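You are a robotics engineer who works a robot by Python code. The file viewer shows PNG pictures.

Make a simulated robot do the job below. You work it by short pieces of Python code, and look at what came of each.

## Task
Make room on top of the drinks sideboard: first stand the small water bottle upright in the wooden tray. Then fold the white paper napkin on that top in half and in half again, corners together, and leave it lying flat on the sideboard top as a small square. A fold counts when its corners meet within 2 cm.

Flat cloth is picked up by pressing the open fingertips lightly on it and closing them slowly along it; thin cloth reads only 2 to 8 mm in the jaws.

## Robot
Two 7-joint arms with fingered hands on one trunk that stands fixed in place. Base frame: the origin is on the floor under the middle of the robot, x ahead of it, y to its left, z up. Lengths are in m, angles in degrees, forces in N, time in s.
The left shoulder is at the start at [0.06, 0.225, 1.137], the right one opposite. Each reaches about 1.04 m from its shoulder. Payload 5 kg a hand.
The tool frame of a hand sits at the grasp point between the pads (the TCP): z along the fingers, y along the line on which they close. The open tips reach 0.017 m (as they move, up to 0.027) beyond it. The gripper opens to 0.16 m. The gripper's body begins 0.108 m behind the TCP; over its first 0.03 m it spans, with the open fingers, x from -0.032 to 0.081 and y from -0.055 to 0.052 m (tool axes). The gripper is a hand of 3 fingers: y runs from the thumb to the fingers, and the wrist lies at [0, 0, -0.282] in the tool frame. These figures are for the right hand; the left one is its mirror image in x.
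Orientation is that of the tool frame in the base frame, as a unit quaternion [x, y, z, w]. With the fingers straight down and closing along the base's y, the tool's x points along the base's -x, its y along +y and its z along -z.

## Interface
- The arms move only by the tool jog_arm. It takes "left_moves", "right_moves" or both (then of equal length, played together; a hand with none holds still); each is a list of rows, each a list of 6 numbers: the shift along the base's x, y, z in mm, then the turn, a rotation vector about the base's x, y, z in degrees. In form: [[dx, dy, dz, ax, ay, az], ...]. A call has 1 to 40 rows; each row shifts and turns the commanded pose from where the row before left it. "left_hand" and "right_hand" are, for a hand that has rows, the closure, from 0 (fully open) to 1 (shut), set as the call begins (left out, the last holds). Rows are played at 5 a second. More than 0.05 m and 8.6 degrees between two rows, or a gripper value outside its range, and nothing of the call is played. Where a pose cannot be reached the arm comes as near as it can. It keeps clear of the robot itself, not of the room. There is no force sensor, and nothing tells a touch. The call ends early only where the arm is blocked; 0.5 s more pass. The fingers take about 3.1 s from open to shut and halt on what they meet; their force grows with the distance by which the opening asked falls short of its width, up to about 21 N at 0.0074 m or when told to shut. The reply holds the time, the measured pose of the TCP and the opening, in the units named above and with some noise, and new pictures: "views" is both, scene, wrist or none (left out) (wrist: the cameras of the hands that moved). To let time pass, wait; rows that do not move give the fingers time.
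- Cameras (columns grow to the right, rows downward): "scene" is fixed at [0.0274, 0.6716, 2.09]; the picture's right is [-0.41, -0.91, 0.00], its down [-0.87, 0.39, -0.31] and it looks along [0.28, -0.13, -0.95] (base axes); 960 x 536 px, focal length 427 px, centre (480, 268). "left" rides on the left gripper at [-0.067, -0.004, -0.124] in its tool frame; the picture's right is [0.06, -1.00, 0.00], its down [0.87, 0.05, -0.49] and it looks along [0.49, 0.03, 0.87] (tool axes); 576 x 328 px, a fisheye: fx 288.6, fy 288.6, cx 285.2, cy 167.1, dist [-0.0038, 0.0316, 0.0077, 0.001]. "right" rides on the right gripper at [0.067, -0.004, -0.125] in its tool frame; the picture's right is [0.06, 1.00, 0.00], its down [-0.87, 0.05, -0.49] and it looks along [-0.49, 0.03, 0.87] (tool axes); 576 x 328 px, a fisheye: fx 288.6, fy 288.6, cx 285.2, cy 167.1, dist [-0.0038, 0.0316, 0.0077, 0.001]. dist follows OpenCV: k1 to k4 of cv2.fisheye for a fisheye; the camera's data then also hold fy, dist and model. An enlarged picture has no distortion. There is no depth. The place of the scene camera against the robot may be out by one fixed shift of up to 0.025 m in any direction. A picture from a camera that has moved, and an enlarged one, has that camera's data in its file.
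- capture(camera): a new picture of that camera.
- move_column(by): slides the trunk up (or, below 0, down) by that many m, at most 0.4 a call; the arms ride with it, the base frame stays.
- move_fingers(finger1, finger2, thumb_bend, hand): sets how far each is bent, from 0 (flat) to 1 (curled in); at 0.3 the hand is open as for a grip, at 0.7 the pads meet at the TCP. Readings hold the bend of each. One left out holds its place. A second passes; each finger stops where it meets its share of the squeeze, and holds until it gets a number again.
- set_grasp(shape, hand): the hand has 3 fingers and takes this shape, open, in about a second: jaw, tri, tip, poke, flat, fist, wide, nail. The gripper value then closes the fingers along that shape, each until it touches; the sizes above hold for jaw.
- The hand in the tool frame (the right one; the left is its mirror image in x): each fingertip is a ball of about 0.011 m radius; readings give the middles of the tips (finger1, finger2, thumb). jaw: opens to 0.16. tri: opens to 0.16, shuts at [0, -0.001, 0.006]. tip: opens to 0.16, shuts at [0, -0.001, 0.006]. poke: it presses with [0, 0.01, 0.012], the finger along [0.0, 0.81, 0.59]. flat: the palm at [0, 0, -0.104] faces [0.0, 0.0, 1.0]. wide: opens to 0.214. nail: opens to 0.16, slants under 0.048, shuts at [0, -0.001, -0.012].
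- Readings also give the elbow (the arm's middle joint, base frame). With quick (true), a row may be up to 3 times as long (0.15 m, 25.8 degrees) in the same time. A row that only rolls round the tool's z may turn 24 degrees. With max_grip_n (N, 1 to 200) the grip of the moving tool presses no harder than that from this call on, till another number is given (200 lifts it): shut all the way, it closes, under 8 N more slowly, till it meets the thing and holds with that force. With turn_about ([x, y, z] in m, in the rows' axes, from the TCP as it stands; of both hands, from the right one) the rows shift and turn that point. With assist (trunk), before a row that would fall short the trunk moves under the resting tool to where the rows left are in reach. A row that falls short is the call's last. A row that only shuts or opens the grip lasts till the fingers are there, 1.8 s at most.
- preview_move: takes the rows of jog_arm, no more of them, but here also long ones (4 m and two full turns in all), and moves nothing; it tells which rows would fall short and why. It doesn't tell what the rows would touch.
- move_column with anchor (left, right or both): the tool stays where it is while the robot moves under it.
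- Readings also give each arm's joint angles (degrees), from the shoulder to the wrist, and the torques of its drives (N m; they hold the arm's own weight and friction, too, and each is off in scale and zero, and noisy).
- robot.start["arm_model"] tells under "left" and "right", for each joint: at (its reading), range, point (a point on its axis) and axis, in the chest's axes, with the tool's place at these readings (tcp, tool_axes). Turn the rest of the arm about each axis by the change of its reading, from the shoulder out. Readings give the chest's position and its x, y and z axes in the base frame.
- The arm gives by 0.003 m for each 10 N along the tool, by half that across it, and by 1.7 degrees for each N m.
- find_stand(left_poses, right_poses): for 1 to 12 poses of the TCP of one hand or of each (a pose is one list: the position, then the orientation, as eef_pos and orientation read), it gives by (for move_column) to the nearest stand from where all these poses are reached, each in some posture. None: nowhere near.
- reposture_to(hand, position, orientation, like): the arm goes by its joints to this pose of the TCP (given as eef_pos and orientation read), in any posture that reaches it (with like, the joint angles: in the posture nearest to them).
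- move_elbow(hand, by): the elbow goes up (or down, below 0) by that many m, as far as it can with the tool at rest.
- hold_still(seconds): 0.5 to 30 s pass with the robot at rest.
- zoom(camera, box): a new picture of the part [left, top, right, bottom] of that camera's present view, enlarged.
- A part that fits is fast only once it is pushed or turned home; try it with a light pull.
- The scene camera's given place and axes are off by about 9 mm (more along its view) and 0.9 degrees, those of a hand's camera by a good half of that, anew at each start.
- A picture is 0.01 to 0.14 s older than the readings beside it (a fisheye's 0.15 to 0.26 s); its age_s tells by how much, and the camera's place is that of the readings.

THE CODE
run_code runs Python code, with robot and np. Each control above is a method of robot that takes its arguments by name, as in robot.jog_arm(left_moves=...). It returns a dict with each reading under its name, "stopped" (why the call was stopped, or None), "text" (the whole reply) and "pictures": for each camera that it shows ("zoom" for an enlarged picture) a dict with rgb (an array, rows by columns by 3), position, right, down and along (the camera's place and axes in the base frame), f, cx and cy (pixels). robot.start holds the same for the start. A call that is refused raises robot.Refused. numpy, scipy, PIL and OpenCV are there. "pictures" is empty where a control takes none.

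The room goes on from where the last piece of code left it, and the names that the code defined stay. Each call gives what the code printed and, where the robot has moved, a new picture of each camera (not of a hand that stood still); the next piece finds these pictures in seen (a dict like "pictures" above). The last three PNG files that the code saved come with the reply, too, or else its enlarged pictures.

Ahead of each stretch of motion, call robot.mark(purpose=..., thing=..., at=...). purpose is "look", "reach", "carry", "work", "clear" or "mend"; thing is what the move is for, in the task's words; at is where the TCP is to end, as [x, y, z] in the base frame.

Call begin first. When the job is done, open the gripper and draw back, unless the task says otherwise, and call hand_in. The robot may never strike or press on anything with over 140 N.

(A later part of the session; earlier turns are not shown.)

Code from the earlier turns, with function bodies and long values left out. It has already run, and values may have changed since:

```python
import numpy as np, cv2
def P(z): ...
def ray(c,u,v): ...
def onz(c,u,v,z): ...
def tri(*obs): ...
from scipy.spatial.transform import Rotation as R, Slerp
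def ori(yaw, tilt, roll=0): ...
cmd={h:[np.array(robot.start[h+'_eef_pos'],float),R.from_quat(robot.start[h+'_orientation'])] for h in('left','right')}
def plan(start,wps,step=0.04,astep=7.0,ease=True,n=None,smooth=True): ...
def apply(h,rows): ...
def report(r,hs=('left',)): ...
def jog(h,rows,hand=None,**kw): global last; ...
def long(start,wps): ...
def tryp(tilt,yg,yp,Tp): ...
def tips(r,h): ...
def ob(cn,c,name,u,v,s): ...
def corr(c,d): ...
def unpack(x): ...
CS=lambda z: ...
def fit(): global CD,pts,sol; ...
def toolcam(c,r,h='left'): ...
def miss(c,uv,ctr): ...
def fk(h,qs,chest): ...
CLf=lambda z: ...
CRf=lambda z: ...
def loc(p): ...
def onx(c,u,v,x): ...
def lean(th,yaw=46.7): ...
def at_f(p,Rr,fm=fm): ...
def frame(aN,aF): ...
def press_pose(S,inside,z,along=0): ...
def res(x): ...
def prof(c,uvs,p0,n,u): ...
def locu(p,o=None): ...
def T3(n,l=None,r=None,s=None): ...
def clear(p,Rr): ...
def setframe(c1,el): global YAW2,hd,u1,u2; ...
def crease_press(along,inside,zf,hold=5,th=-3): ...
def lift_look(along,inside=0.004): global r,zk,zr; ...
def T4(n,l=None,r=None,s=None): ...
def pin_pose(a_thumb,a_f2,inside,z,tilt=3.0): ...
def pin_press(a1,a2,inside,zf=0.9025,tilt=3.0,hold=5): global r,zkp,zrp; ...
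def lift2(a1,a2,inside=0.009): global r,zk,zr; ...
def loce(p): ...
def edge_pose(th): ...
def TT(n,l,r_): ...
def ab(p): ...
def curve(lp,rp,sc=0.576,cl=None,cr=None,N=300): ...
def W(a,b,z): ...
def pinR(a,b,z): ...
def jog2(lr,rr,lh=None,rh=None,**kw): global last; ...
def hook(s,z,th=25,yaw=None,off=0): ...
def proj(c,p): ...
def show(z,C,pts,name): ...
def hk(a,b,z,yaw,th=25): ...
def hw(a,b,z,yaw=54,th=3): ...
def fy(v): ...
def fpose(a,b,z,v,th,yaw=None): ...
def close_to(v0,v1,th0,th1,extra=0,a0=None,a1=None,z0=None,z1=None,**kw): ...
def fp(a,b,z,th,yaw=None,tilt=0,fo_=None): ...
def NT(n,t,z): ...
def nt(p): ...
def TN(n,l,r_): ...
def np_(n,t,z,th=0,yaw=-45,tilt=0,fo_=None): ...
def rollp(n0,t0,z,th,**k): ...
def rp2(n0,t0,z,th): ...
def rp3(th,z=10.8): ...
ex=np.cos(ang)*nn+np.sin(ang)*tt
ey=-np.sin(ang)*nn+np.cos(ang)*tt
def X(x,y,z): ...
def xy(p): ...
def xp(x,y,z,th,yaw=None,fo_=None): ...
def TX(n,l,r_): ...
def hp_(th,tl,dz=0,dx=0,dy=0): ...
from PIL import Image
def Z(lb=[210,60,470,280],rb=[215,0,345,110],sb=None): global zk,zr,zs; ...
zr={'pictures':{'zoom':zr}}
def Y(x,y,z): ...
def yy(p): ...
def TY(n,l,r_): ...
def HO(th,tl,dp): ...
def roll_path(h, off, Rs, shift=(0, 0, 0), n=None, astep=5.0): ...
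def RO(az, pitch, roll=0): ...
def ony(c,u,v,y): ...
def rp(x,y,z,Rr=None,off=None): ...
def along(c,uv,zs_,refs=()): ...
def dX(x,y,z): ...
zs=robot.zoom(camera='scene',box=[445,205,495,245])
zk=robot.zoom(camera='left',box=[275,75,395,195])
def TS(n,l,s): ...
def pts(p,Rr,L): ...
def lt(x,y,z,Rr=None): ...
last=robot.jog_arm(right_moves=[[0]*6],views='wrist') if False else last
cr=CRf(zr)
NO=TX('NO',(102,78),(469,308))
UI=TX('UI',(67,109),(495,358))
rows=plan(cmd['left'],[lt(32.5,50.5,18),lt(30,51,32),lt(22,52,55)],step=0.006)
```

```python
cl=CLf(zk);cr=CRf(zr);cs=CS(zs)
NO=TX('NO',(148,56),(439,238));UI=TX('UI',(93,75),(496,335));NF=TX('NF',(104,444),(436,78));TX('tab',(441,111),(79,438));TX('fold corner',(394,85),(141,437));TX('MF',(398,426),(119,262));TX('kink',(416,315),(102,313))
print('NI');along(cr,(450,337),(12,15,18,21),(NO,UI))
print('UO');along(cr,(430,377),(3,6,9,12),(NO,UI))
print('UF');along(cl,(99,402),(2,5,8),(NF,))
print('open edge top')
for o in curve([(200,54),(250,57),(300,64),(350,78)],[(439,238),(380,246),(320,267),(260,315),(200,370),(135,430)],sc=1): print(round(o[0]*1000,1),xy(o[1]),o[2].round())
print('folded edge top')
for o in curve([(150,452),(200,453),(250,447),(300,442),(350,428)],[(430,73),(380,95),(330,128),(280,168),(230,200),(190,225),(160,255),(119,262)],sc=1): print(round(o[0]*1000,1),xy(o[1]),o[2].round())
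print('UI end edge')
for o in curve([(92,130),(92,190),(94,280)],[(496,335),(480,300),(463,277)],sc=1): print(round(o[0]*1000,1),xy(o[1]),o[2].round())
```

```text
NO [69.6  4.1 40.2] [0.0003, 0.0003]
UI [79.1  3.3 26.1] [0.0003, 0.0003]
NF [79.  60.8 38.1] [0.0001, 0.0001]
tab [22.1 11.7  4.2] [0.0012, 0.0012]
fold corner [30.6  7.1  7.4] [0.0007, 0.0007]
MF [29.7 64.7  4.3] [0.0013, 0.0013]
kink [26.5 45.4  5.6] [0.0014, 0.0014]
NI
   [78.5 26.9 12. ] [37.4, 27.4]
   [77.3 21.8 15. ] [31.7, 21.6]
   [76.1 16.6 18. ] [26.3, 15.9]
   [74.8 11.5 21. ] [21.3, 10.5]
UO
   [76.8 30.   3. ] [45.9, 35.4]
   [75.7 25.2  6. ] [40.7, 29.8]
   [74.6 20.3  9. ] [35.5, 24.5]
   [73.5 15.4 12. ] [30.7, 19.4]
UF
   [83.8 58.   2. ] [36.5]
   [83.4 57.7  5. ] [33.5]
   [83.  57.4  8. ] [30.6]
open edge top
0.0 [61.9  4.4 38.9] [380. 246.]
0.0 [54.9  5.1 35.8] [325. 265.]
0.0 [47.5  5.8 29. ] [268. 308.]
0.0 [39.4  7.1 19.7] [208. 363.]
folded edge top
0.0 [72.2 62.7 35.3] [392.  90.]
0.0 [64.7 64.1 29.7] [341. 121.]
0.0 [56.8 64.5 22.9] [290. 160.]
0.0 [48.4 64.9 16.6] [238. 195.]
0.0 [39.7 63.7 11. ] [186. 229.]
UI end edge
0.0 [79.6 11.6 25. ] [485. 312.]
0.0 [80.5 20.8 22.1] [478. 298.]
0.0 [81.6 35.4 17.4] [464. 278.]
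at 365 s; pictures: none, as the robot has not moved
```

```python
RV=ori(-158+4,0)
print(RV.as_matrix().round(2),[round(float(v),2) for v in (RV.apply([0,1,0])@ex,RV.apply([0,1,0])@ey)])
def cv(x,y,z,Rr=None): # centre between thumb and fingers, ball-centre height z
    return at_f(X(x,y,z),RV if Rr is None else Rr,np.array([0,0,0.006]))
wa=cv(45,42,85,ori(-115,0)); wb=cv(31.5,37,58)
rows=plan(cmd['left'],[wa,wb],astep=8)
print(len(rows));print(robot.preview_move(left_moves=rows+plan(wb,[cv(44.5,37,12)]))['text'])
p,Rr=cmd['left']
for r_ in rows:
    p=p+np.array(r_[:3])/1000;Rr=R.from_rotvec(np.radians(r_[3:]))*Rr
    print([xy(p+Rr.apply(o)) for o in ([0,-0.065,0.005],[0,-0.02,0.005],[0.015,0.064,0.006],[0.015,0.02,0.006])])
```

```text
[[ 0.9   0.44  0.  ]
 [ 0.44 -0.9   0.  ]
 [ 0.    0.   -1.  ]] [0.07, -1.0]
14
every row is in reach
left fingertips at the last pose, as now bent (base frame): [[0.514, 0.442, 0.914], [0.541, 0.456, 0.913], [0.47, 0.566, 0.915]]
[array([19.7, 53.9, 57. ]), array([63.8, 51.4, 65.7]), array([148. ,  60.4,  76.2]), array([104.9,  62.9,  67.7])]
[array([14.4, 58.6, 62. ]), array([58.2, 52. , 70.3]), array([142.9,  53.4,  80.7]), array([100.1,  59.9,  72.5])]
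[array([ 8.6, 64.7, 67.7]), array([51.4, 52.8, 75.2]), array([135.7,  44.2,  84.9]), array([93.9, 55.9, 77.6])]
[array([ 4.2, 70.6, 72.6]), array([45.4, 53.7, 79. ]), array([128.3,  35.2,  87.5]), array([88. , 51.9, 81.2])]
[array([ 1.3, 76.3, 76.7]), array([40.3, 54.5, 81.8]), array([120.6,  26.6,  88.4]), array([82.5, 47.9, 83.5])]
[array([-0.2, 81.6, 80.4]), array([36.1, 55.4, 83.8]), array([112.9,  18.3,  88.1]), array([77.3, 44. , 84.7])]
[array([-0.2, 86.4, 83.7]), array([33. , 56.1, 85.2]), array([105.2,  10.6,  86.6]), array([72.7, 40.2, 85.1])]
[array([ 1.4, 90.7, 85.9]), array([30.9, 56.8, 85.9]), array([97.4,  3.3, 84.9]), array([68.5, 36.4, 84.9])]
[array([ 4.6, 94.6, 84.1]), array([29.6, 57.2, 84.1]), array([88.8, -4.3, 83.1]), array([64.3, 32.3, 83.1])]
[array([ 8.7, 97.7, 80.3]), array([28.8, 57.4, 80.3]), array([ 79.7, -11. ,  79.3]), array([60.1, 28.3, 79.3])]
[array([ 13.7, 100. ,  74.8]), array([28.6, 57.5, 74.8]), array([ 70.4, -16.9,  73.8]), array([55.9, 24.7, 73.8])]
[array([ 19.6, 101.4,  67.8]), array([28.9, 57.4, 67.8]), array([ 61. , -21.7,  66.8]), array([51.9, 21.3, 66.8])]
[array([ 24.5, 101.8,  61.9]), array([29.6, 57.1, 61.9]), array([ 54.1, -24.6,  60.9]), array([49.1, 19.1, 60.9])]
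[array([ 27. , 101.8,  59. ]), array([30.1, 57. , 59. ]), array([ 50.9, -25.8,  58. ]), array([47.9, 18.1, 58. ])]
at 365 s; pictures: scene
```

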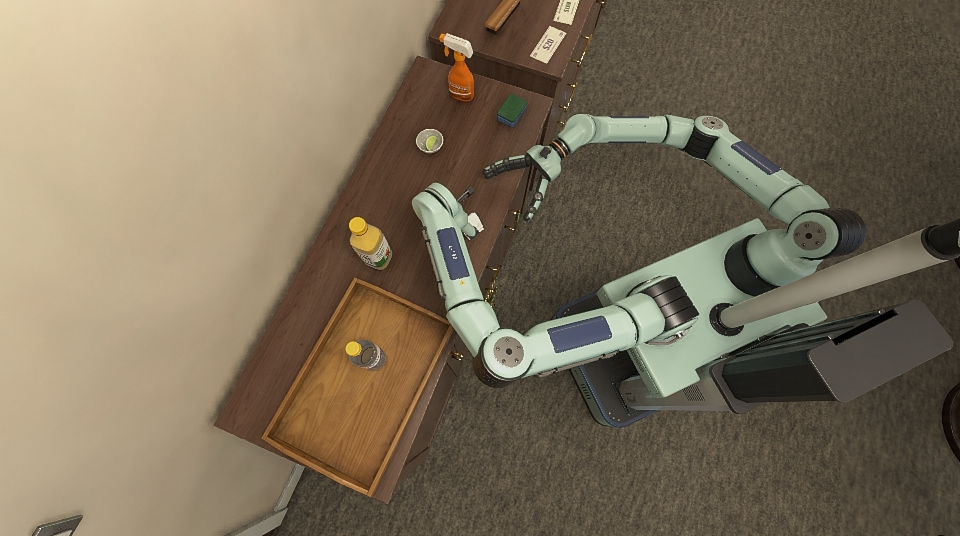

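```python
import cv2
A=P(zr)['rgb'].copy()
robot.hold_still(seconds=30)
Z(lb=[295,60,415,195],rb=[240,50,330,125])
Bm=P(zr)['rgb']
Image.fromarray(np.dstack([cv2.cvtColor(A,cv2.COLOR_RGB2GRAY),cv2.cvtColor(Bm,cv2.COLOR_RGB2GRAY),cv2.cvtColor(Bm,cv2.COLOR_RGB2GRAY)])).save('a.png')
```

```text
at 395 s; pictures: scene, b.png, a.png
```

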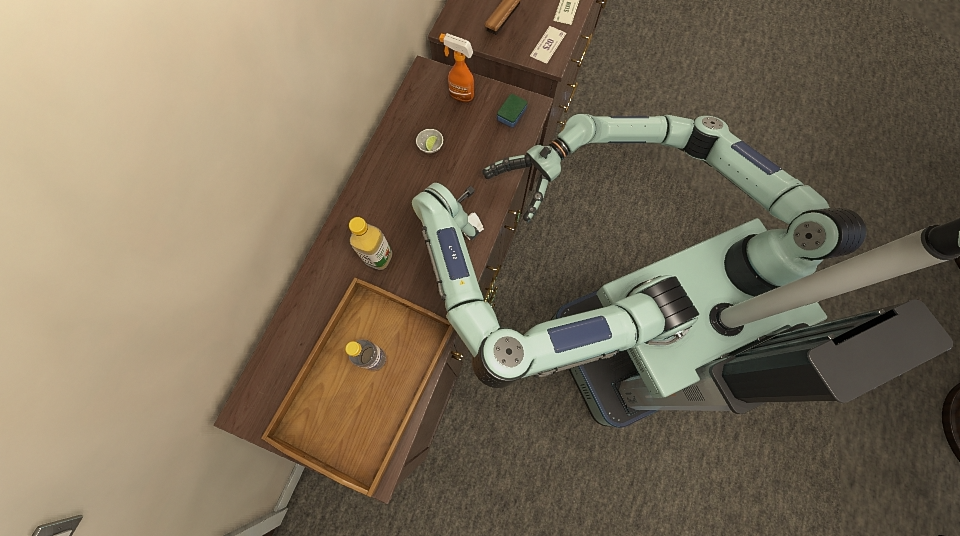

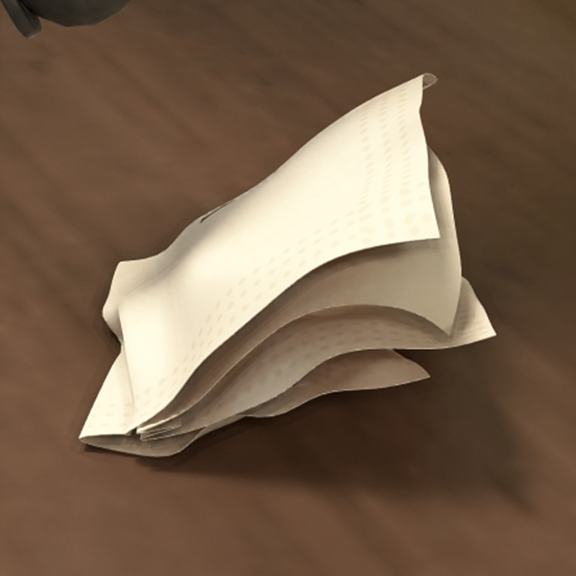

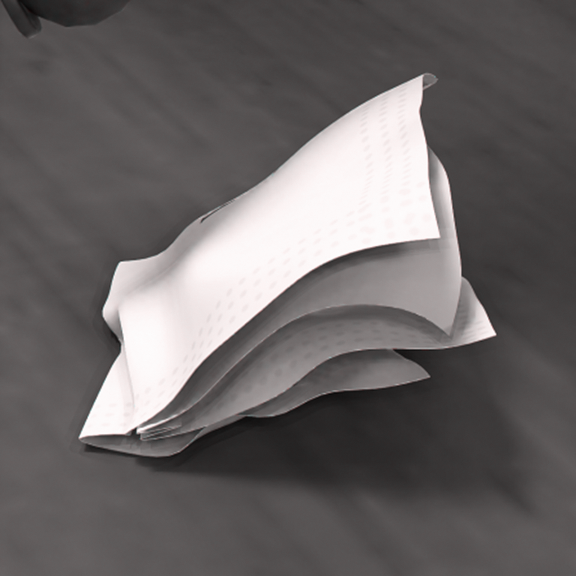

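```python
robot.mark(purpose='reach',thing='white paper napkin',at=[float(x) for x in wb[0]])
jog('left',rows,hand=0.875)
print([xy(p) for p in tips(last,'left')])
Z(lb=[200,90,400,270],rb=[240,40,340,130])
```

```text
t 398.9 stopped None chest [0.0006, 0.0003, 1.1369]
left pos [0.4875 0.4999 0.9662] err mm [ 0.7 -2.1  2.2] ang [0.22 0.05 0.35] open 0.0202 bend [0.65, 0.65, 0.65]
  tips [[-0.0149, 0.0206, 0.0064], [0.0144, 0.02, 0.0059], [0.0003, -0.0218, 0.0046]]
  q [79.7, 42.7, 78.1, 105.5, -91.8, 90.7, -72.3] tau [-4.03, -31.31, 13.1, -4.85, 0.09, 0.17, 0.06] elbow [0.1467, 0.5763, 1.3156]
[array([18.1, 13.2, 59.7]), array([47.3, 16. , 60.2]), array([30. , 56.6, 61.7])]
at 399 s; pictures: scene, left, a.png, b.png
```

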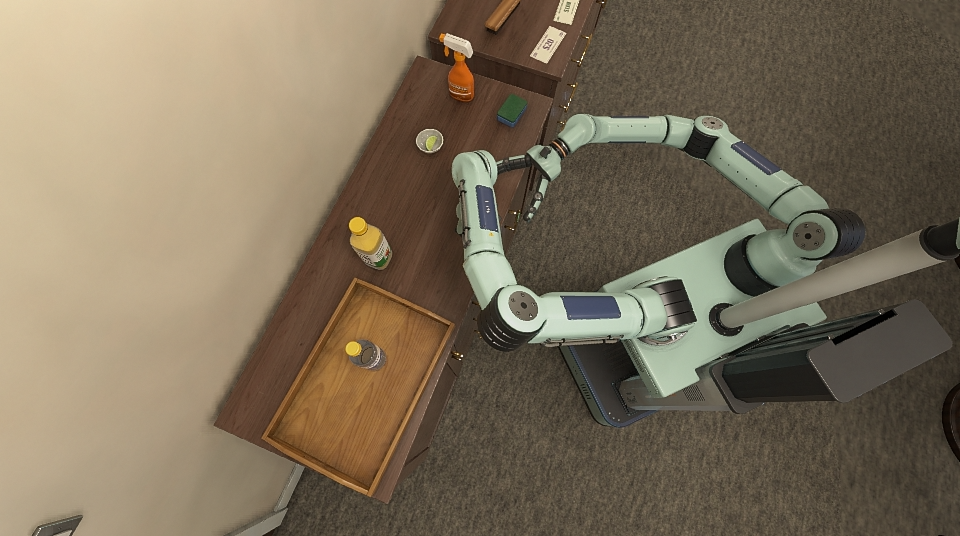

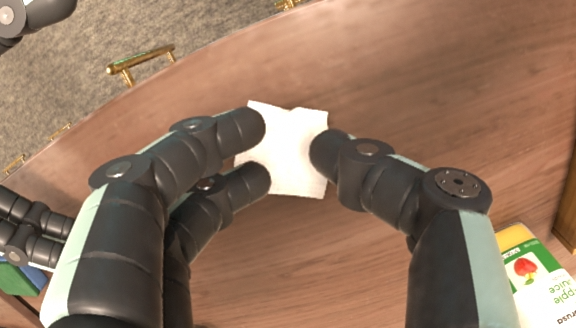

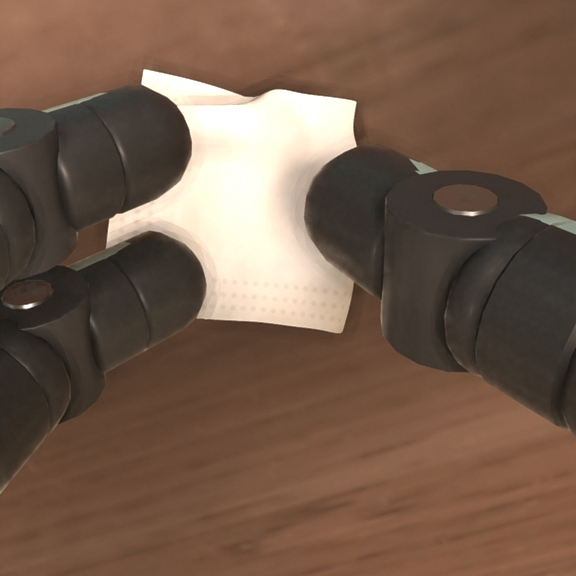

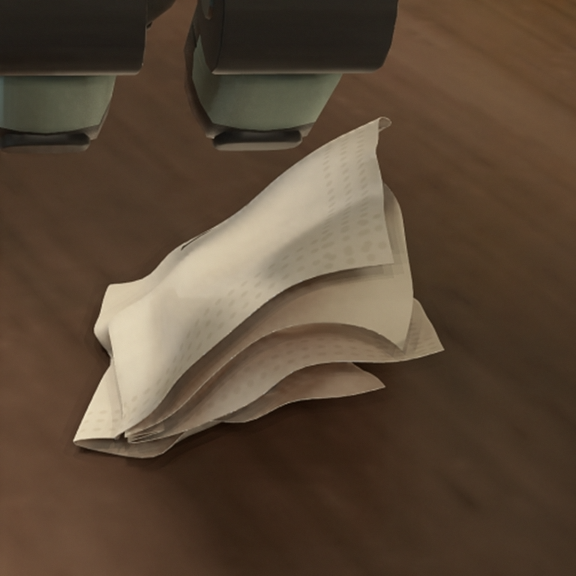

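```python
RV=R.from_rotvec(np.radians(-1.8)*ex)*ori(-154,0)
robot.mark(purpose='work',thing='white paper napkin',at=[float(x) for x in cv(44.5,38,12)[0]])
rows=plan(cmd['left'],[cv(32,38,44),cv(39,38,31),cv(43,38,20)],step=0.007)
jog('left',rows)
print([xy(p) for p in tips(last,'left')])
Z(lb=[200,90,400,270],rb=[240,40,340,130])
```

```text
t 400.8 stopped None chest [-0.0002, 0.0008, 1.1371]
left pos [0.497  0.5081 0.9272] err mm [0.  0.7 1.2] ang [ 0.15 -0.38  0.36] open 0.0202 bend [0.65, 0.65, 0.65]
  tips [[-0.0149, 0.0206, 0.0064], [0.0144, 0.02, 0.0059], [0.0003, -0.0218, 0.0046]]
  q [79.3, 47.4, 75.7, 104.4, -94.3, 87.7, -71.5] tau [-4.14, -31.57, 13.48, -4.18, 0.04, 0.03, 0.0] elbow [0.153, 0.5876, 1.2894]
[array([30. , 17. , 21.4]), array([59.2, 19.8, 22. ]), array([42. , 60.5, 21.9])]
at 401 s; pictures: scene, left, a.png, b.png
```

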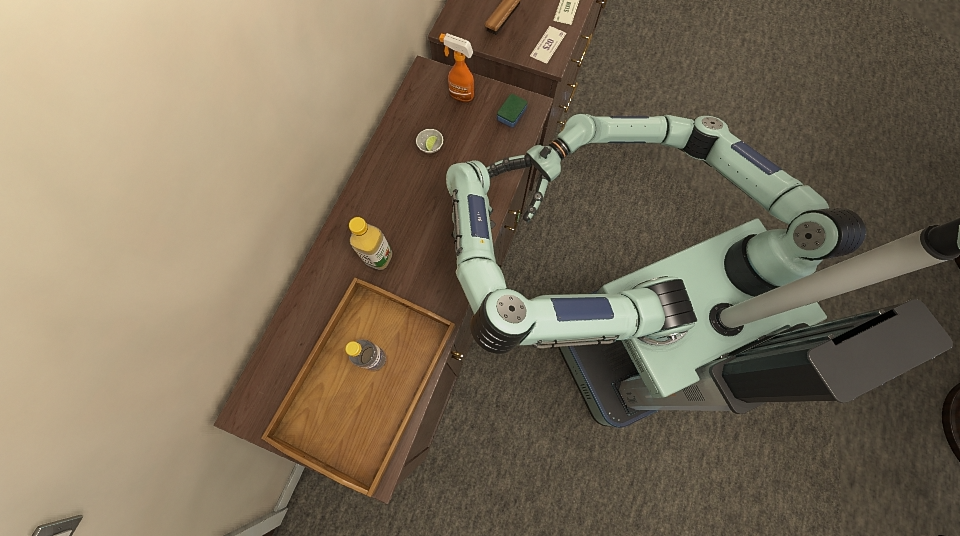

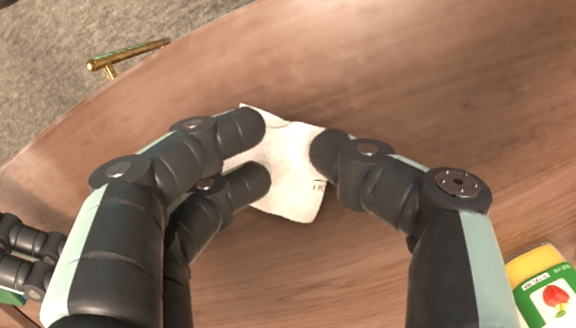

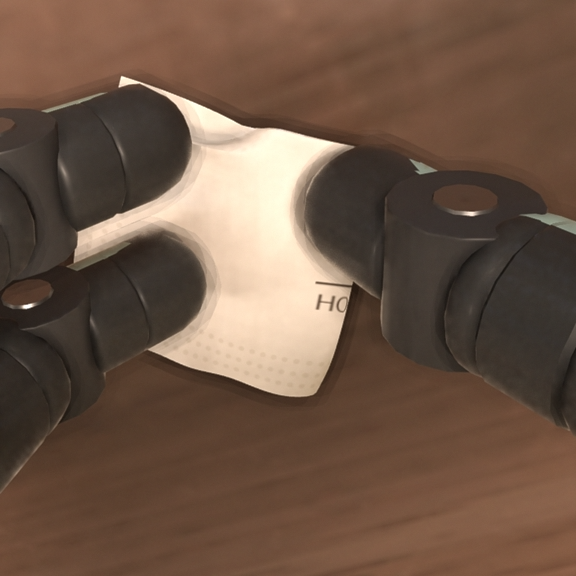

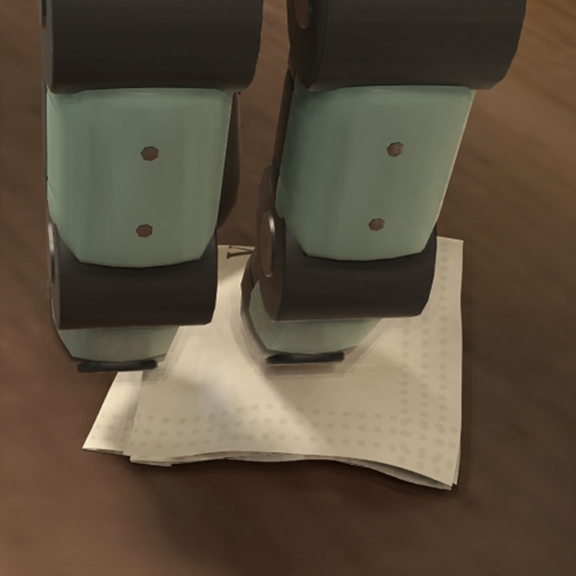

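```python
cl=CLf(zk);cr=CRf(zr)
TX('tab',(120,76),(82,447));TX('NF',(316,396),(463,240))
print('fold');
for uv in [(190,102),(250,128),(285,129),(350,146)]: along(cl,uv,(4,))
print('folded edge');
for uv in [(353,287),(335,350)]: along(cl,uv,(8,12))
print('open edge')
for uv in [(131,461),(220,458),(310,457),(400,470),(453,485)]: along(cr,uv,(6,10))
print([proj(cl,p).round() for p in tips(last,'left')])
```

```text
tab [23.9 13.2  3.8] [0.001, 0.001]
NF [94.  55.3 18.1] [0.0028, 0.0028]
fold
   [27.8 26.8  4. ] []
   [33.  38.8  4. ] []
   [33.1 45.9  4. ] []
   [36.4 59.3  4. ] []
folded edge
   [67.8 62.1  8. ] []
   [65.3 61.5 12. ] []
   [85.1 59.4  8. ] []
   [82.1 58.9 12. ] []
open edge
   [32.7  6.2  6. ] []
   [32.5  0.3 10. ] []
   [47.4  6.7  6. ] []
   [46.8  0.8 10. ] []
   [62.4  6.6  6. ] []
   [61.4  0.7 10. ] []
   [77.   2.5  6. ] []
   [75.5 -3.3 10. ] []
   [85. -2.  6.] []
   [83.4 -7.7 10. ] []
[array([128., 144.]), array([151., 283.]), array([363., 210.])]
at 401 s; pictures: none, as the robot has not moved
```

```python
tau0=np.array(last['left_joint torques'])
rows=plan(cmd['left'],[cv(45,36.5,11.5)],step=0.003)
jog('left',rows)
print([xy(p) for p in tips(last,'left')],(np.array(last['left_joint torques'])-tau0).round(2))
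Z(lb=[200,80,400,260],rb=[240,40,340,130])
```

```text
t 402.3 stopped None chest [-0.0005, 0.0007, 1.1371]
left pos [0.4989 0.5062 0.9219] err mm [-0.5 -0.5  4.4] ang [ 0.15 -0.38  0.24] open 0.0211 bend [0.65, 0.66, 0.65]
  tips [[-0.0149, 0.0206, 0.0064], [0.0144, 0.02, 0.0059], [0.0003, -0.0218, 0.0046]]
  q [78.7, 48.0, 74.9, 104.4, -94.7, 87.1, -70.9] tau [-4.82, -30.76, 11.99, -4.03, 0.11, 0.01, 0.0] elbow [0.1542, 0.5869, 1.2852]
[array([31. , 14.5, 16.1]), array([60.2, 17.3, 16.7]), array([43. , 58. , 16.6])] [-0.68  0.81 -1.49  0.15  0.07 -0.02  0.  ]
at 402 s; pictures: scene, left, a.png, b.png
```

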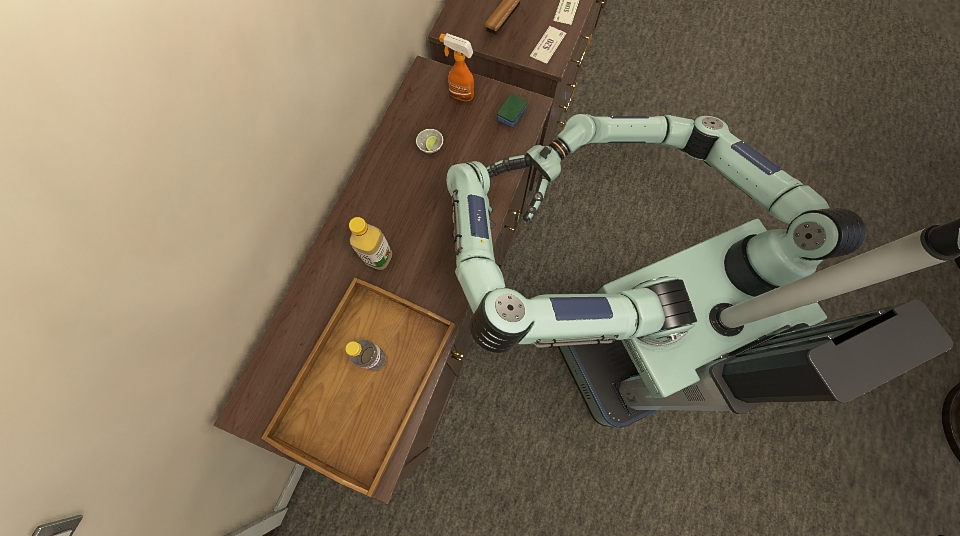

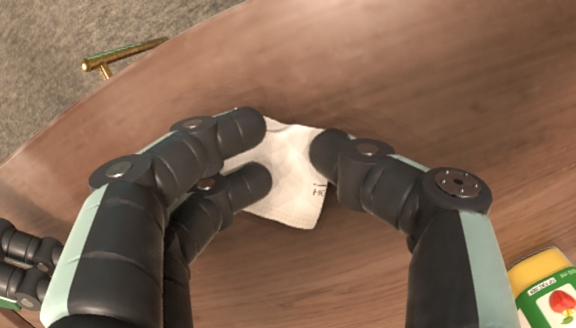

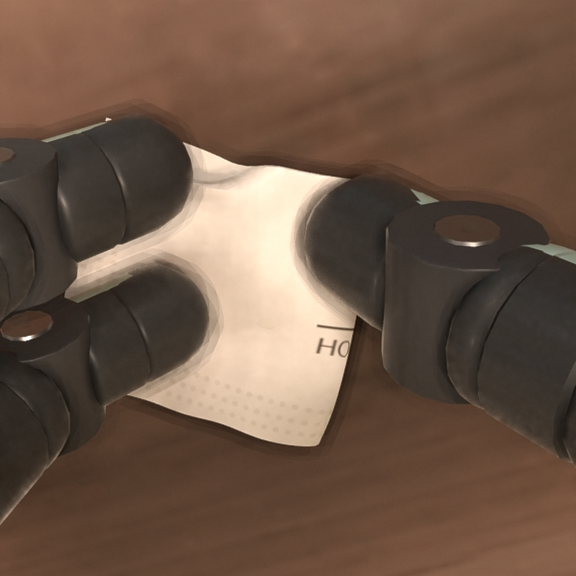

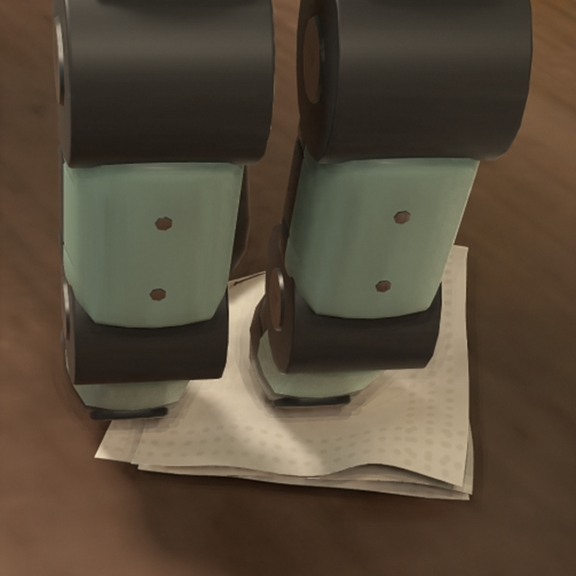

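```python
jog('left',[[0,0,-1.0,0,0,0],[0,0,-1.0,0,0,0]])
print([xy(p) for p in tips(last,'left')],(np.array(last['left_joint torques'])-tau0).round(2))
last=robot.move_fingers(finger1=0.668,finger2=0.668,thumb_bend=0.672,hand='left');report(last)
print([xy(p) for p in tips(last,'left')],(np.array(last['left_joint torques'])-tau0).round(2))
Z(lb=[200,80,400,260],rb=[240,40,340,130])
```

```text
t 402.9 stopped None chest [-0.0006, 0.0006, 1.1372]
left pos [0.499  0.5062 0.9217] err mm [-0.4 -0.5  6.2] ang [ 0.15 -0.38  0.24] open 0.0186 bend [0.65, 0.65, 0.65]
  tips [[-0.0147, 0.0198, 0.0068], [0.0144, 0.02, 0.0059], [0.0003, -0.0218, 0.0046]]
  q [78.7, 48.0, 74.9, 104.4, -94.7, 87.0, -70.9] tau [-4.37, -29.46, 11.15, -3.14, 0.02, -0.18, 0.05] elbow [0.1564, 0.5877, 1.2819]
[array([31.3, 15.3, 15.5]), array([60.3, 17.3, 16.5]), array([43.1, 57.9, 16.4])] [-0.23  2.11 -2.33  1.04 -0.02 -0.21  0.05]
t 403.8 stopped None chest [-0.0006, 0.0006, 1.1371]
left pos [0.4988 0.5066 0.9217] err mm [-0.6 -0.1  6.2] ang [ 0.26 -0.35  0.13] open 0.0282 bend [0.65, 0.66, 0.67]
  tips [[-0.0147, 0.0198, 0.0068], [0.0158, 0.0188, 0.0065], [-0.0007, -0.0209, 0.0064]]
  q [78.7, 48.0, 74.8, 104.4, -94.8, 87.1, -70.9] tau [-4.61, -29.61, 11.52, -3.12, 0.18, -0.08, 0.04] elbow [0.1561, 0.592, 1.2829]
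[array([31.2, 15.8, 15.4]), array([61.5, 19. , 15.9]), array([42.2, 57.4, 14.7])] [-0.47  1.96 -1.96  1.06  0.14 -0.11  0.04]
at 404 s; pictures: scene, left, a.png, b.png
```

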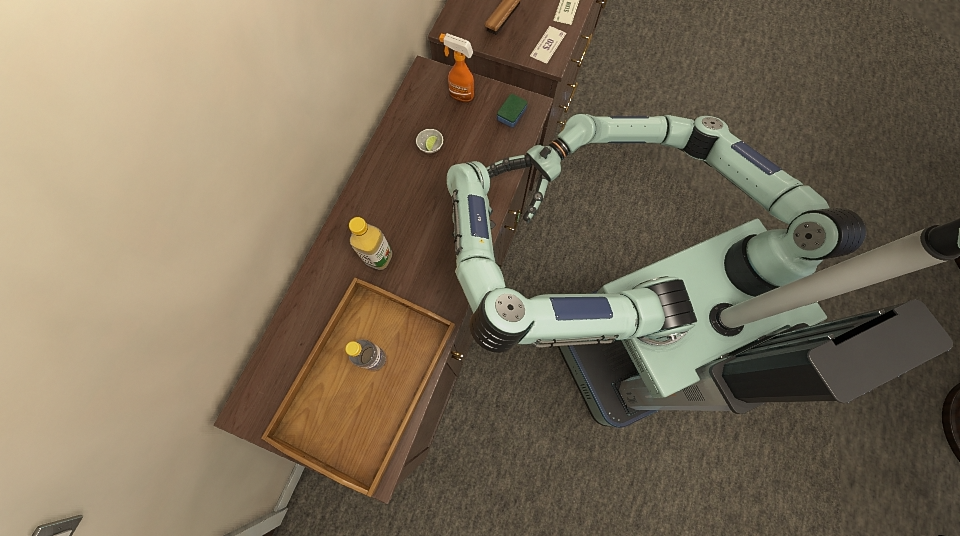

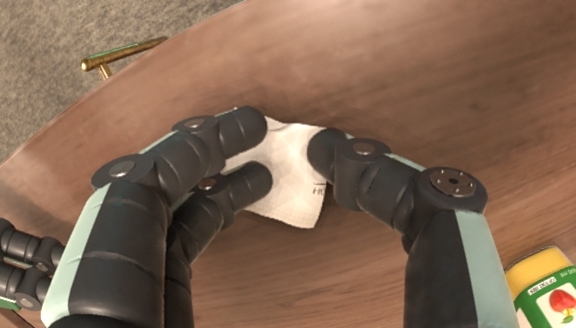

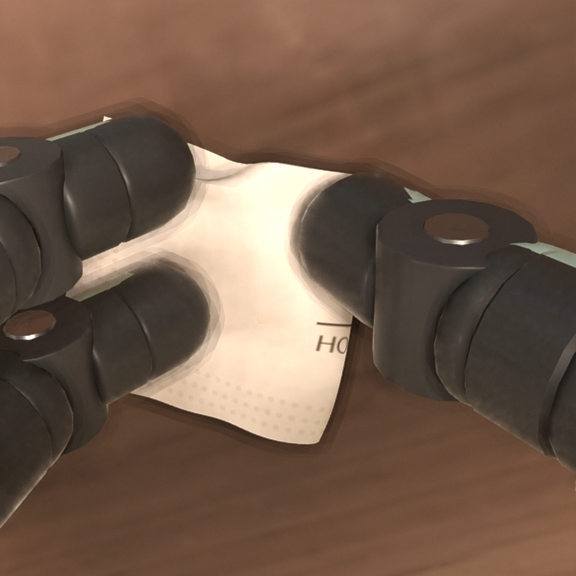

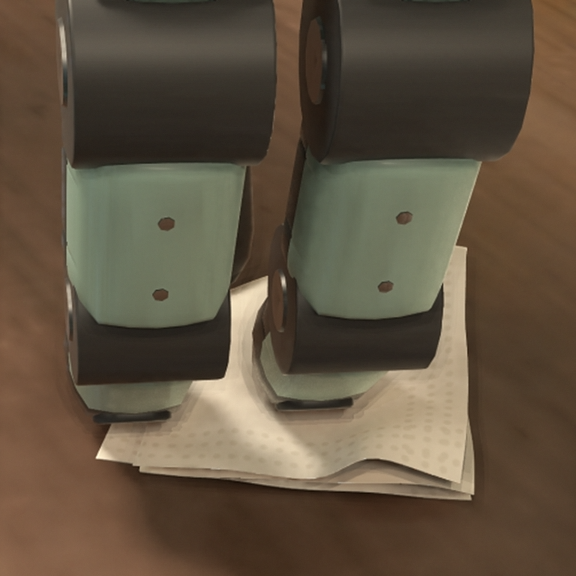

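```python
last=robot.move_fingers(finger1=0.688,finger2=0.688,thumb_bend=0.69,hand='left');report(last)
print([xy(p) for p in tips(last,'left')],(np.array(last['left_joint torques'])-tau0).round(2))
Z(lb=[200,80,400,260],rb=[240,40,340,130])
```

```text
t 404.7 stopped None chest [-0.0006, 0.0006, 1.1371]
left pos [0.4989 0.5065 0.922 ] err mm [-0.5 -0.2  6.5] ang [ 0.37 -0.33  0.13] open 0.0241 bend [0.66, 0.66, 0.68]
  tips [[-0.0148, 0.0168, 0.0073], [0.0149, 0.0186, 0.0068], [0.0, -0.0184, 0.0053]]
  q [78.7, 47.9, 74.8, 104.4, -94.8, 87.1, -70.9] tau [-4.46, -28.72, 11.24, -3.16, 0.2, -0.06, 0.03] elbow [0.1572, 0.5874, 1.2827]
[array([30.9, 18.6, 15.1]), array([60.7, 19. , 15.8]), array([43.2, 54.8, 16.2])] [-0.32  2.85 -2.24  1.02  0.16 -0.09  0.03]
at 405 s; pictures: scene, left, a.png, b.png
```

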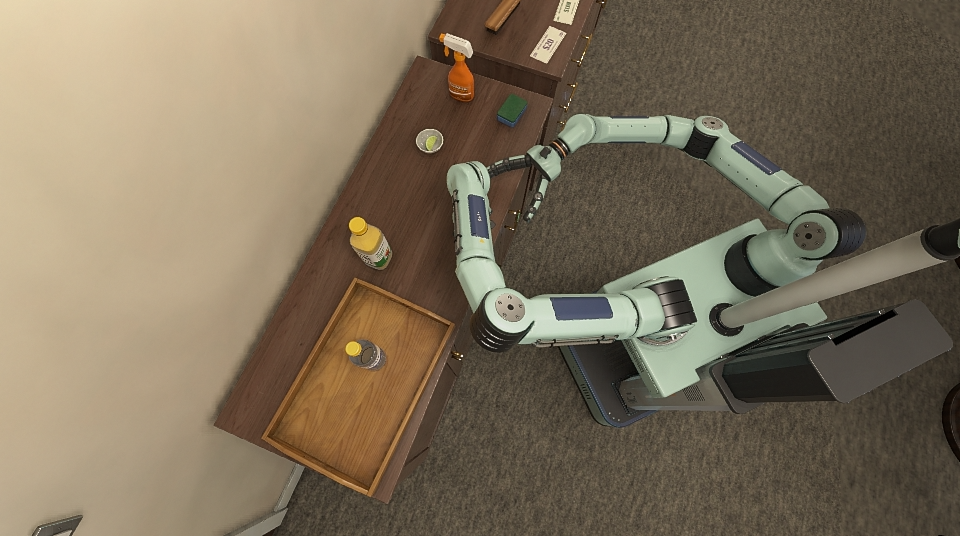

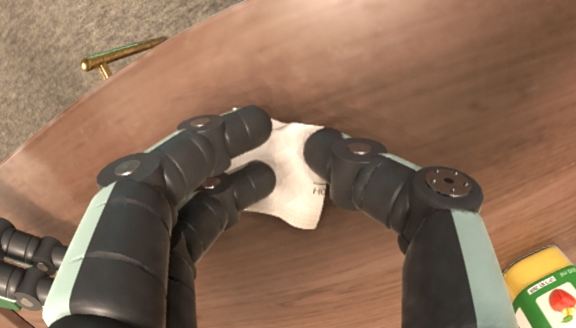

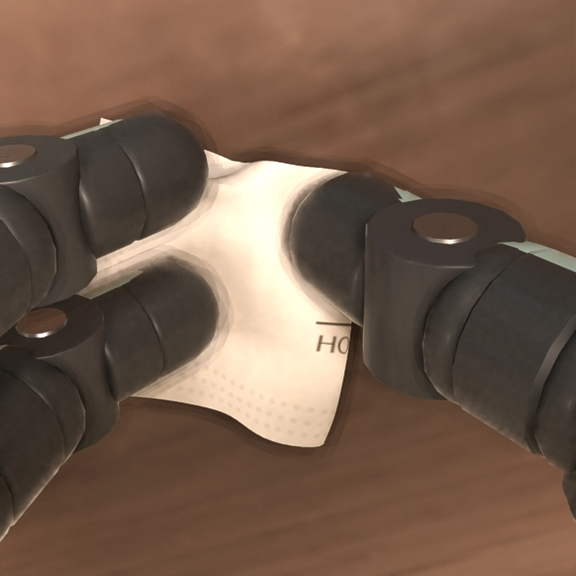

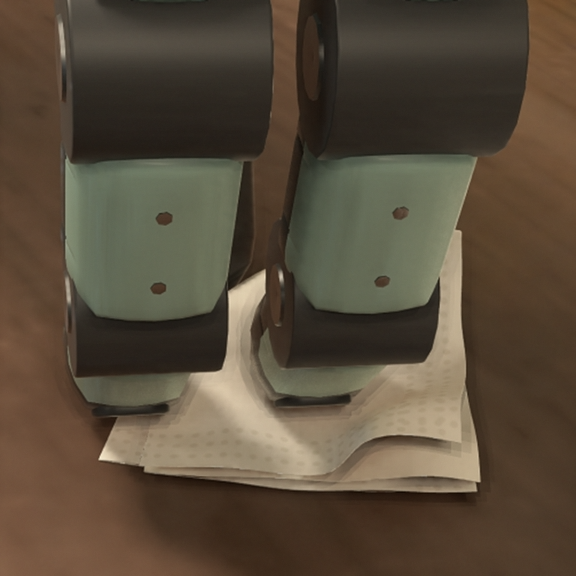

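```python
import time as _t
from scipy.optimize import least_squares
from scipy.sparse import lil_matrix
def build(nx=13,ny=7,h=10.,alt=False):
    idx=lambda i,j:i*ny+j;T=[]
    for i in range(nx-1):
        for j in range(ny-1):
            a,b,c,d=idx(i,j),idx(i+1,j),idx(i+1,j+1),idx(i,j+1)
            T+= [(a,b,c),(a,c,d)] if not(alt and (i+j)%2) else [(a,b,d),(b,c,d)]
    E={}
    for t in T:
        for k in range(3):
            e=(t[k],t[(k+1)%3]);E.setdefault(tuple(sorted(e)),[]).append((e,t[(k+2)%3]))
    ed=np.array(list(E));H=np.array([[v[0][0][0],v[0][0][1],v[0][1],v[1][1]] for v in E.values() if len(v)==2])
    U=np.array([[i*h,j*h] for i in range(nx) for j in range(ny)])
    return U,ed,H
def dih(Xv,H):
    a,b,c,d=[Xv[H[:,k]] for k in range(4)];e=b-a
    n1=np.cross(e,c-a);n2=np.cross(d-a,e)
    return np.arctan2(np.einsum('ij,ij->i',np.cross(n1,n2),e)/np.linalg.norm(e,axis=1),np.einsum('ij,ij->i',n1,n2))
def simlock(gam,beta=35,cols=(3,),rowsn=6,ks=30.,alt=False):
    U,ed,H=build(alt=alt);L0=np.linalg.norm(U[ed[:,0]]-U[ed[:,1]],axis=1)
    # closed, ridged start shape
    ang=np.zeros(6);cur=np.radians(gam)/2
    for j in range(6):
        if j in cols: cur-=np.radians(gam)/len(cols)
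        ang[j]=cur
    yy_=np.r_[0,np.cumsum(10*np.cos(ang))];zz=np.r_[0,np.cumsum(10*np.sin(ang))]
    i=(U[:,0]/10).round().astype(int);j=(U[:,1]/10).round().astype(int)
    X0=np.c_[np.abs(U[:,0]-60),yy_[j],zz[j]+np.where(i<6,0.02*(60-U[:,0]),0)]
    th=dih(X0,H);fold=(i[H[:,0]]==6)&(i[H[:,1]]==6)
    rest=np.where(np.abs(th)>0.05,th,0.);far=(np.minimum(np.abs(i[H[:,0]]-6),np.abs(i[H[:,1]]-6))>=rowsn);rest[far]=0
    sg=np.sign(th[fold].sum());rest[fold]=sg*np.radians(180-beta)
    kw=np.where(np.linalg.norm(U[H[:,0]]-U[H[:,1]],axis=1)>11,np.sqrt(2),1.)
    def res(x):
        Xv=x.reshape(-1,3);d=(dih(Xv,H)-rest+np.pi)%(2*np.pi)-np.pi
        return np.r_[ks*(np.linalg.norm(Xv[ed[:,0]]-Xv[ed[:,1]],axis=1)-L0)/10,kw*d,1e-4*(x-X0.ravel())]
    S=lil_matrix((len(ed)+len(H)+X0.size,X0.size),dtype=int)
    for k,e in enumerate(list(ed)+list(H)):
        for v in e: S[k,3*v:3*v+3]=1
    S[len(ed)+len(H):,:]=np.eye(X0.size)
    from scipy.optimize._numdiff import approx_derivative,group_columns
    g=group_columns(S)
    o=least_squares(res,X0.ravel(),jac=lambda x:approx_derivative(res,x,sparsity=(S,g),abs_step=1e-5,method='2-point').toarray(),max_nfev=60)
    Xv=o.x.reshape(13,7,3);f=Xv[6]
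    kink=np.degrees(np.arccos(np.dot(f[1]-f[0],f[6]-f[5])/np.linalg.norm(f[1]-f[0])/np.linalg.norm(f[6]-f[5])))
    return np.linalg.norm(Xv[0]-Xv[12],axis=1)[[0,3,6]].round(1),round(kink)
t0=_t.time()
for ks in (15.,60.):
  for gam,cols,rn in [(0,(3,),6),(30,(3,),6),(50,(3,),6),(50,(3,),2),(80,(3,),2),(60,(2,3,4),6),(60,(2,3),3)]:
    print(ks,gam,cols,rn,simlock(gam,cols=cols,rowsn=rn,ks=ks),round(_t.time()-t0,1))
```

```text
15.0 0 (3,) 6 (array([36.1, 36.1, 36.1]), 0) 0.9
15.0 30 (3,) 6 (array([17.5, 19.2, 23.4]), 7) 2.5
15.0 50 (3,) 6 (array([3.5, 2.6, 5.6]), 42) 3.1
15.0 50 (3,) 2 (array([20.7, 21.4, 23.9]), 3) 5.0
15.0 80 (3,) 2 (array([5.4, 2.8, 3.9]), 26) 6.0
15.0 60 (2, 3, 4) 6 (array([2.9, 2.9, 6.5]), 47) 6.7
15.0 60 (2, 3) 3 (array([10.6, 12.2, 16.8]), 13) 9.5
code245:47: RuntimeWarning: invalid value encountered in arccos
  kink=np.degrees(np.arccos(np.dot(f[1]-f[0],f[6]-f[5])/np.linalg.norm(f[1]-f[0])/np.linalg.norm(f[6]-f[5])))
Traceback (most recent call last):
  File "code245", line 52, in <module>
    print(ks,gam,cols,rn,simlock(gam,cols=cols,rowsn=rn,ks=ks),round(_t.time()-t0,1))
                         ~~~~~~~^^^^^^^^^^^^^^^^^^^^^^^^^^^^^^
  File "code245", line 48, in simlock
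    return np.linalg.norm(Xv[0]-Xv[12],axis=1)[[0,3,6]].round(1),round(kink)
                                                                 ~~~~~^^^^^^
ValueError: cannot convert float NaN to integer
at 405 s; pictures: none, as the robot has not moved
```

```python
robot.mark(purpose='work',thing='white paper napkin',at=[float(x) for x in cv(45,36.5,20.5)[0]])
rows=plan(cmd['left'],[cv(45,36.5,20.5)],step=0.004)
jog('left',rows)
print([xy(p) for p in tips(last,'left')])
last=robot.move_fingers(finger1=0.535,thumb_bend=0.565,hand='left');report(last)
print([xy(p) for p in tips(last,'left')])
Z(lb=[200,80,400,260],rb=[240,40,340,130])
```

```text
t 406.2 stopped None chest [-0.0003, 0.001, 1.1366]
left pos [0.5021 0.5057 0.9297] err mm [ 2.7 -1.   3.2] ang [ 0.23 -0.24  0.35] open 0.0181 bend [0.68, 0.68, 0.69]
  tips [[-0.0146, 0.0149, 0.0066], [0.0151, 0.0146, 0.0062], [0.0002, -0.0139, 0.0054]]
  q [78.6, 47.7, 75.8, 103.8, -94.6, 88.5, -71.6] tau [-4.68, -32.17, 13.52, -4.43, 0.03, 0.15, 0.02] elbow [0.1565, 0.5871, 1.2831]
[array([33.7, 18.6, 23.5]), array([63.3, 21.1, 24. ]), array([46.3, 48.4, 23.9])]
t 407.4 stopped None chest [-0.0003, 0.0008, 1.1366]
left pos [0.502  0.5055 0.9296] err mm [ 2.6 -1.2  3.1] ang [ 0.23 -0.24  0.35] open 0.0687 bend [0.54, 0.68, 0.56]
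  tips [[-0.0146, 0.0436, 0.0065], [0.0151, 0.0146, 0.0062], [-0.0004, -0.0402, 0.0051]]
  q [78.6, 47.7, 75.8, 103.8, -94.6, 88.5, -71.6] tau [-4.64, -32.22, 13.62, -4.11, 0.1, 0.12, 0.02] elbow [0.1565, 0.5871, 1.2831]
[array([ 35.7, -10.2,  24.3]), array([63.1, 21. , 23.9]), array([43.5, 74.4, 23.3])]
at 407 s; pictures: scene, left, a.png, b.png
```

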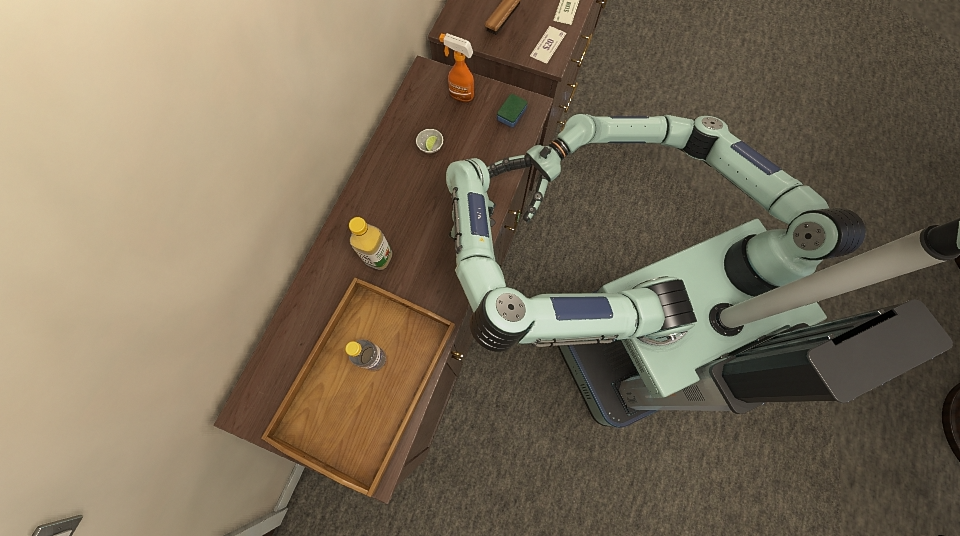

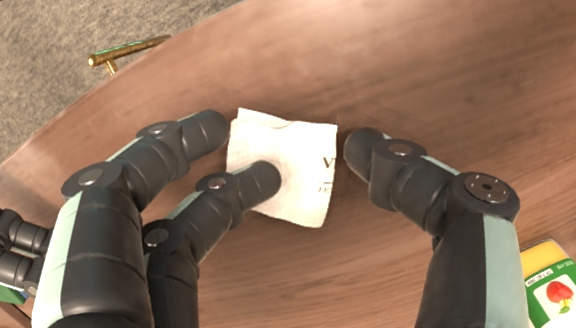

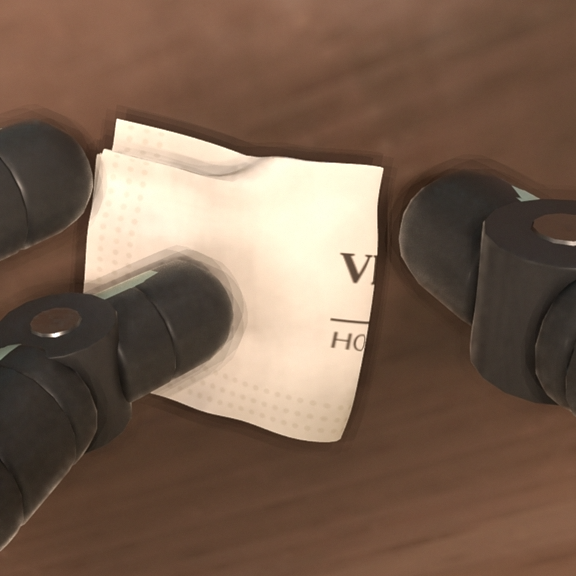

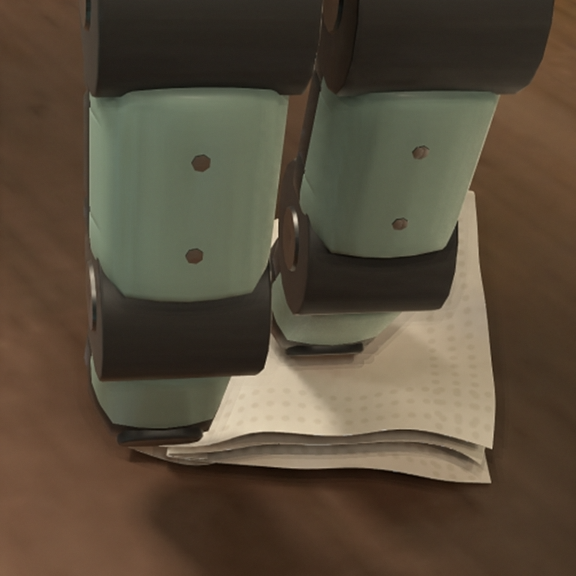

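```python
cl=CLf(zk);cr=CRf(zr)
TX('tab',(115,119),(128,446));TX('inner corner',(104,150),(167,452));TX('NF',(341,440),(473,192))
print('MF');along(cl,(383,167),(4,8,12))
print('fold');
for uv in [(190,138),(250,157),(290,157),(340,163)]: along(cl,uv,(4,8))
print('folded edge');
for uv in [(379,220),(376,270),(368,330)]: along(cl,uv,(8,14))
print('open edge top')
for uv in [(97,156),(88,225),(84,290)]: along(cl,uv,(6,12))
print('R');
for uv in [(493,447),(481,462),(490,483),(350,472),(250,465)]: along(cr,uv,(3,8,13))
```

```text
tab [30.7  7.8  7.4] [0.0017, 0.0017]
inner corner [36.9  5.3  7.8] [0.0017, 0.0017]
NF [94.1 54.8 27.6] [0.003, 0.003]
MF
   [38.9 60.6  4. ] []
   [37.3 59.9  8. ] []
   [35.8 59.3 12. ] []
fold
   [33.6 21.7  4. ] []
   [32.3 22.1  8. ] []
   [37.4 33.8  4. ] []
   [35.9 33.8  8. ] []
   [37.2 41.8  4. ] []
   [35.7 41.6  8. ] []
   [38.2 51.9  4. ] []
   [36.7 51.5  8. ] []
folded edge
   [48.8 60.3  8. ] []
   [46.  59.3 14. ] []
   [60.4 60.9  8. ] []
   [57.1 59.8 14. ] []
   [75.5 60.6  8. ] []
   [71.6 59.5 14. ] []
open edge top
   [37.1  3.2  6. ] []
   [34.8  4.5 12. ] []
   [52.4  0.1  6. ] []
   [49.5  1.5 12. ] []
   [68.3 -2.2  6. ] []
   [64.7 -0.6 12. ] []
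R
   [95.5 13.6  3. ] []
   [93.1  6.2  8. ] []
   [90.7 -1.3 13. ] []
   [92.4  9.2  3. ] []
   [90.1  1.8  8. ] []
   [87.8 -5.5 13. ] []
   [92.7  3.   3. ] []
   [90.4 -4.2  8. ] []
   [ 88.1 -11.3  13. ] []
   [69.4  6.8  3. ] []
   [67.9 -0.5  8. ] []
   [66.4 -7.7 13. ] []
   [52.7  9.3  3. ] []
   [51.8  2.   8. ] []
   [50.8 -5.4 13. ] []
at 407 s; pictures: none, as the robot has not moved
```

```python
ft=np.array(last['left_fingertips']);p0,Rl=cmd['left']
T0=tips(last,'left');Ract=R.from_quat(last['left_orientation'])
from scipy.optimize import fsolve
def f(v):
    Q=R.from_rotvec(v[0]*ex+v[1]*ey);d=Q.apply(T0-T0[1]);return [(d[0,2]+0.0085)*100,(d[2,2]+0.0085)*100]
v=fsolve(f,[0,-0.3]);print(np.degrees(v))
Rt=R.from_rotvec(v[0]*ex+v[1]*ey)*Rl
zfar=(p0+Rl.apply(ft[1]))[2]
rows=roll_path('left',ft[1],[Rt],shift=list(dX(2,0,(0.918-zfar)*1000)*1000),astep=3.5)
print(robot.preview_move(left_moves=rows)['text'])
jog('left',rows)
print([xy(p) for p in tips(last,'left')],(np.array(last['left_joint torques'])-tau0).round(2))
Z(lb=[200,80,400,260],rb=[240,40,340,130])
```

```text
[ -1.21940147 -20.44837307]
every row is in reach
left fingertips at the last pose, as now bent (base frame): [[0.505, 0.461, 0.911], [0.518, 0.499, 0.92], [0.482, 0.542, 0.912]]
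t 409.4 stopped None chest [-0.0005, 0.0005, 1.1366]
left pos [0.4962 0.5045 0.9227] err mm [-0.4 -1.4  5.2] ang [ 0.74 -0.03  0.55] open 0.0711 bend [0.53, 0.68, 0.56]
  tips [[-0.0149, 0.0447, 0.0067], [0.0151, 0.0146, 0.0062], [-0.0004, -0.0402, 0.0051]]
  q [93.5, 48.9, 84.8, 123.8, -110.9, 69.0, -48.6] tau [-2.25, -26.14, 10.86, -3.28, 0.05, -0.21, 0.04] elbow [0.0791, 0.6031, 1.2775]
[array([ 32.3, -10.1,  14. ]), array([58.3, 22.2, 23.1]), array([40.2, 75.6, 15.3])] [ 1.89  5.43 -2.62  0.9   0.01 -0.24  0.04]
at 409 s; pictures: scene, left, a.png, b.png
```

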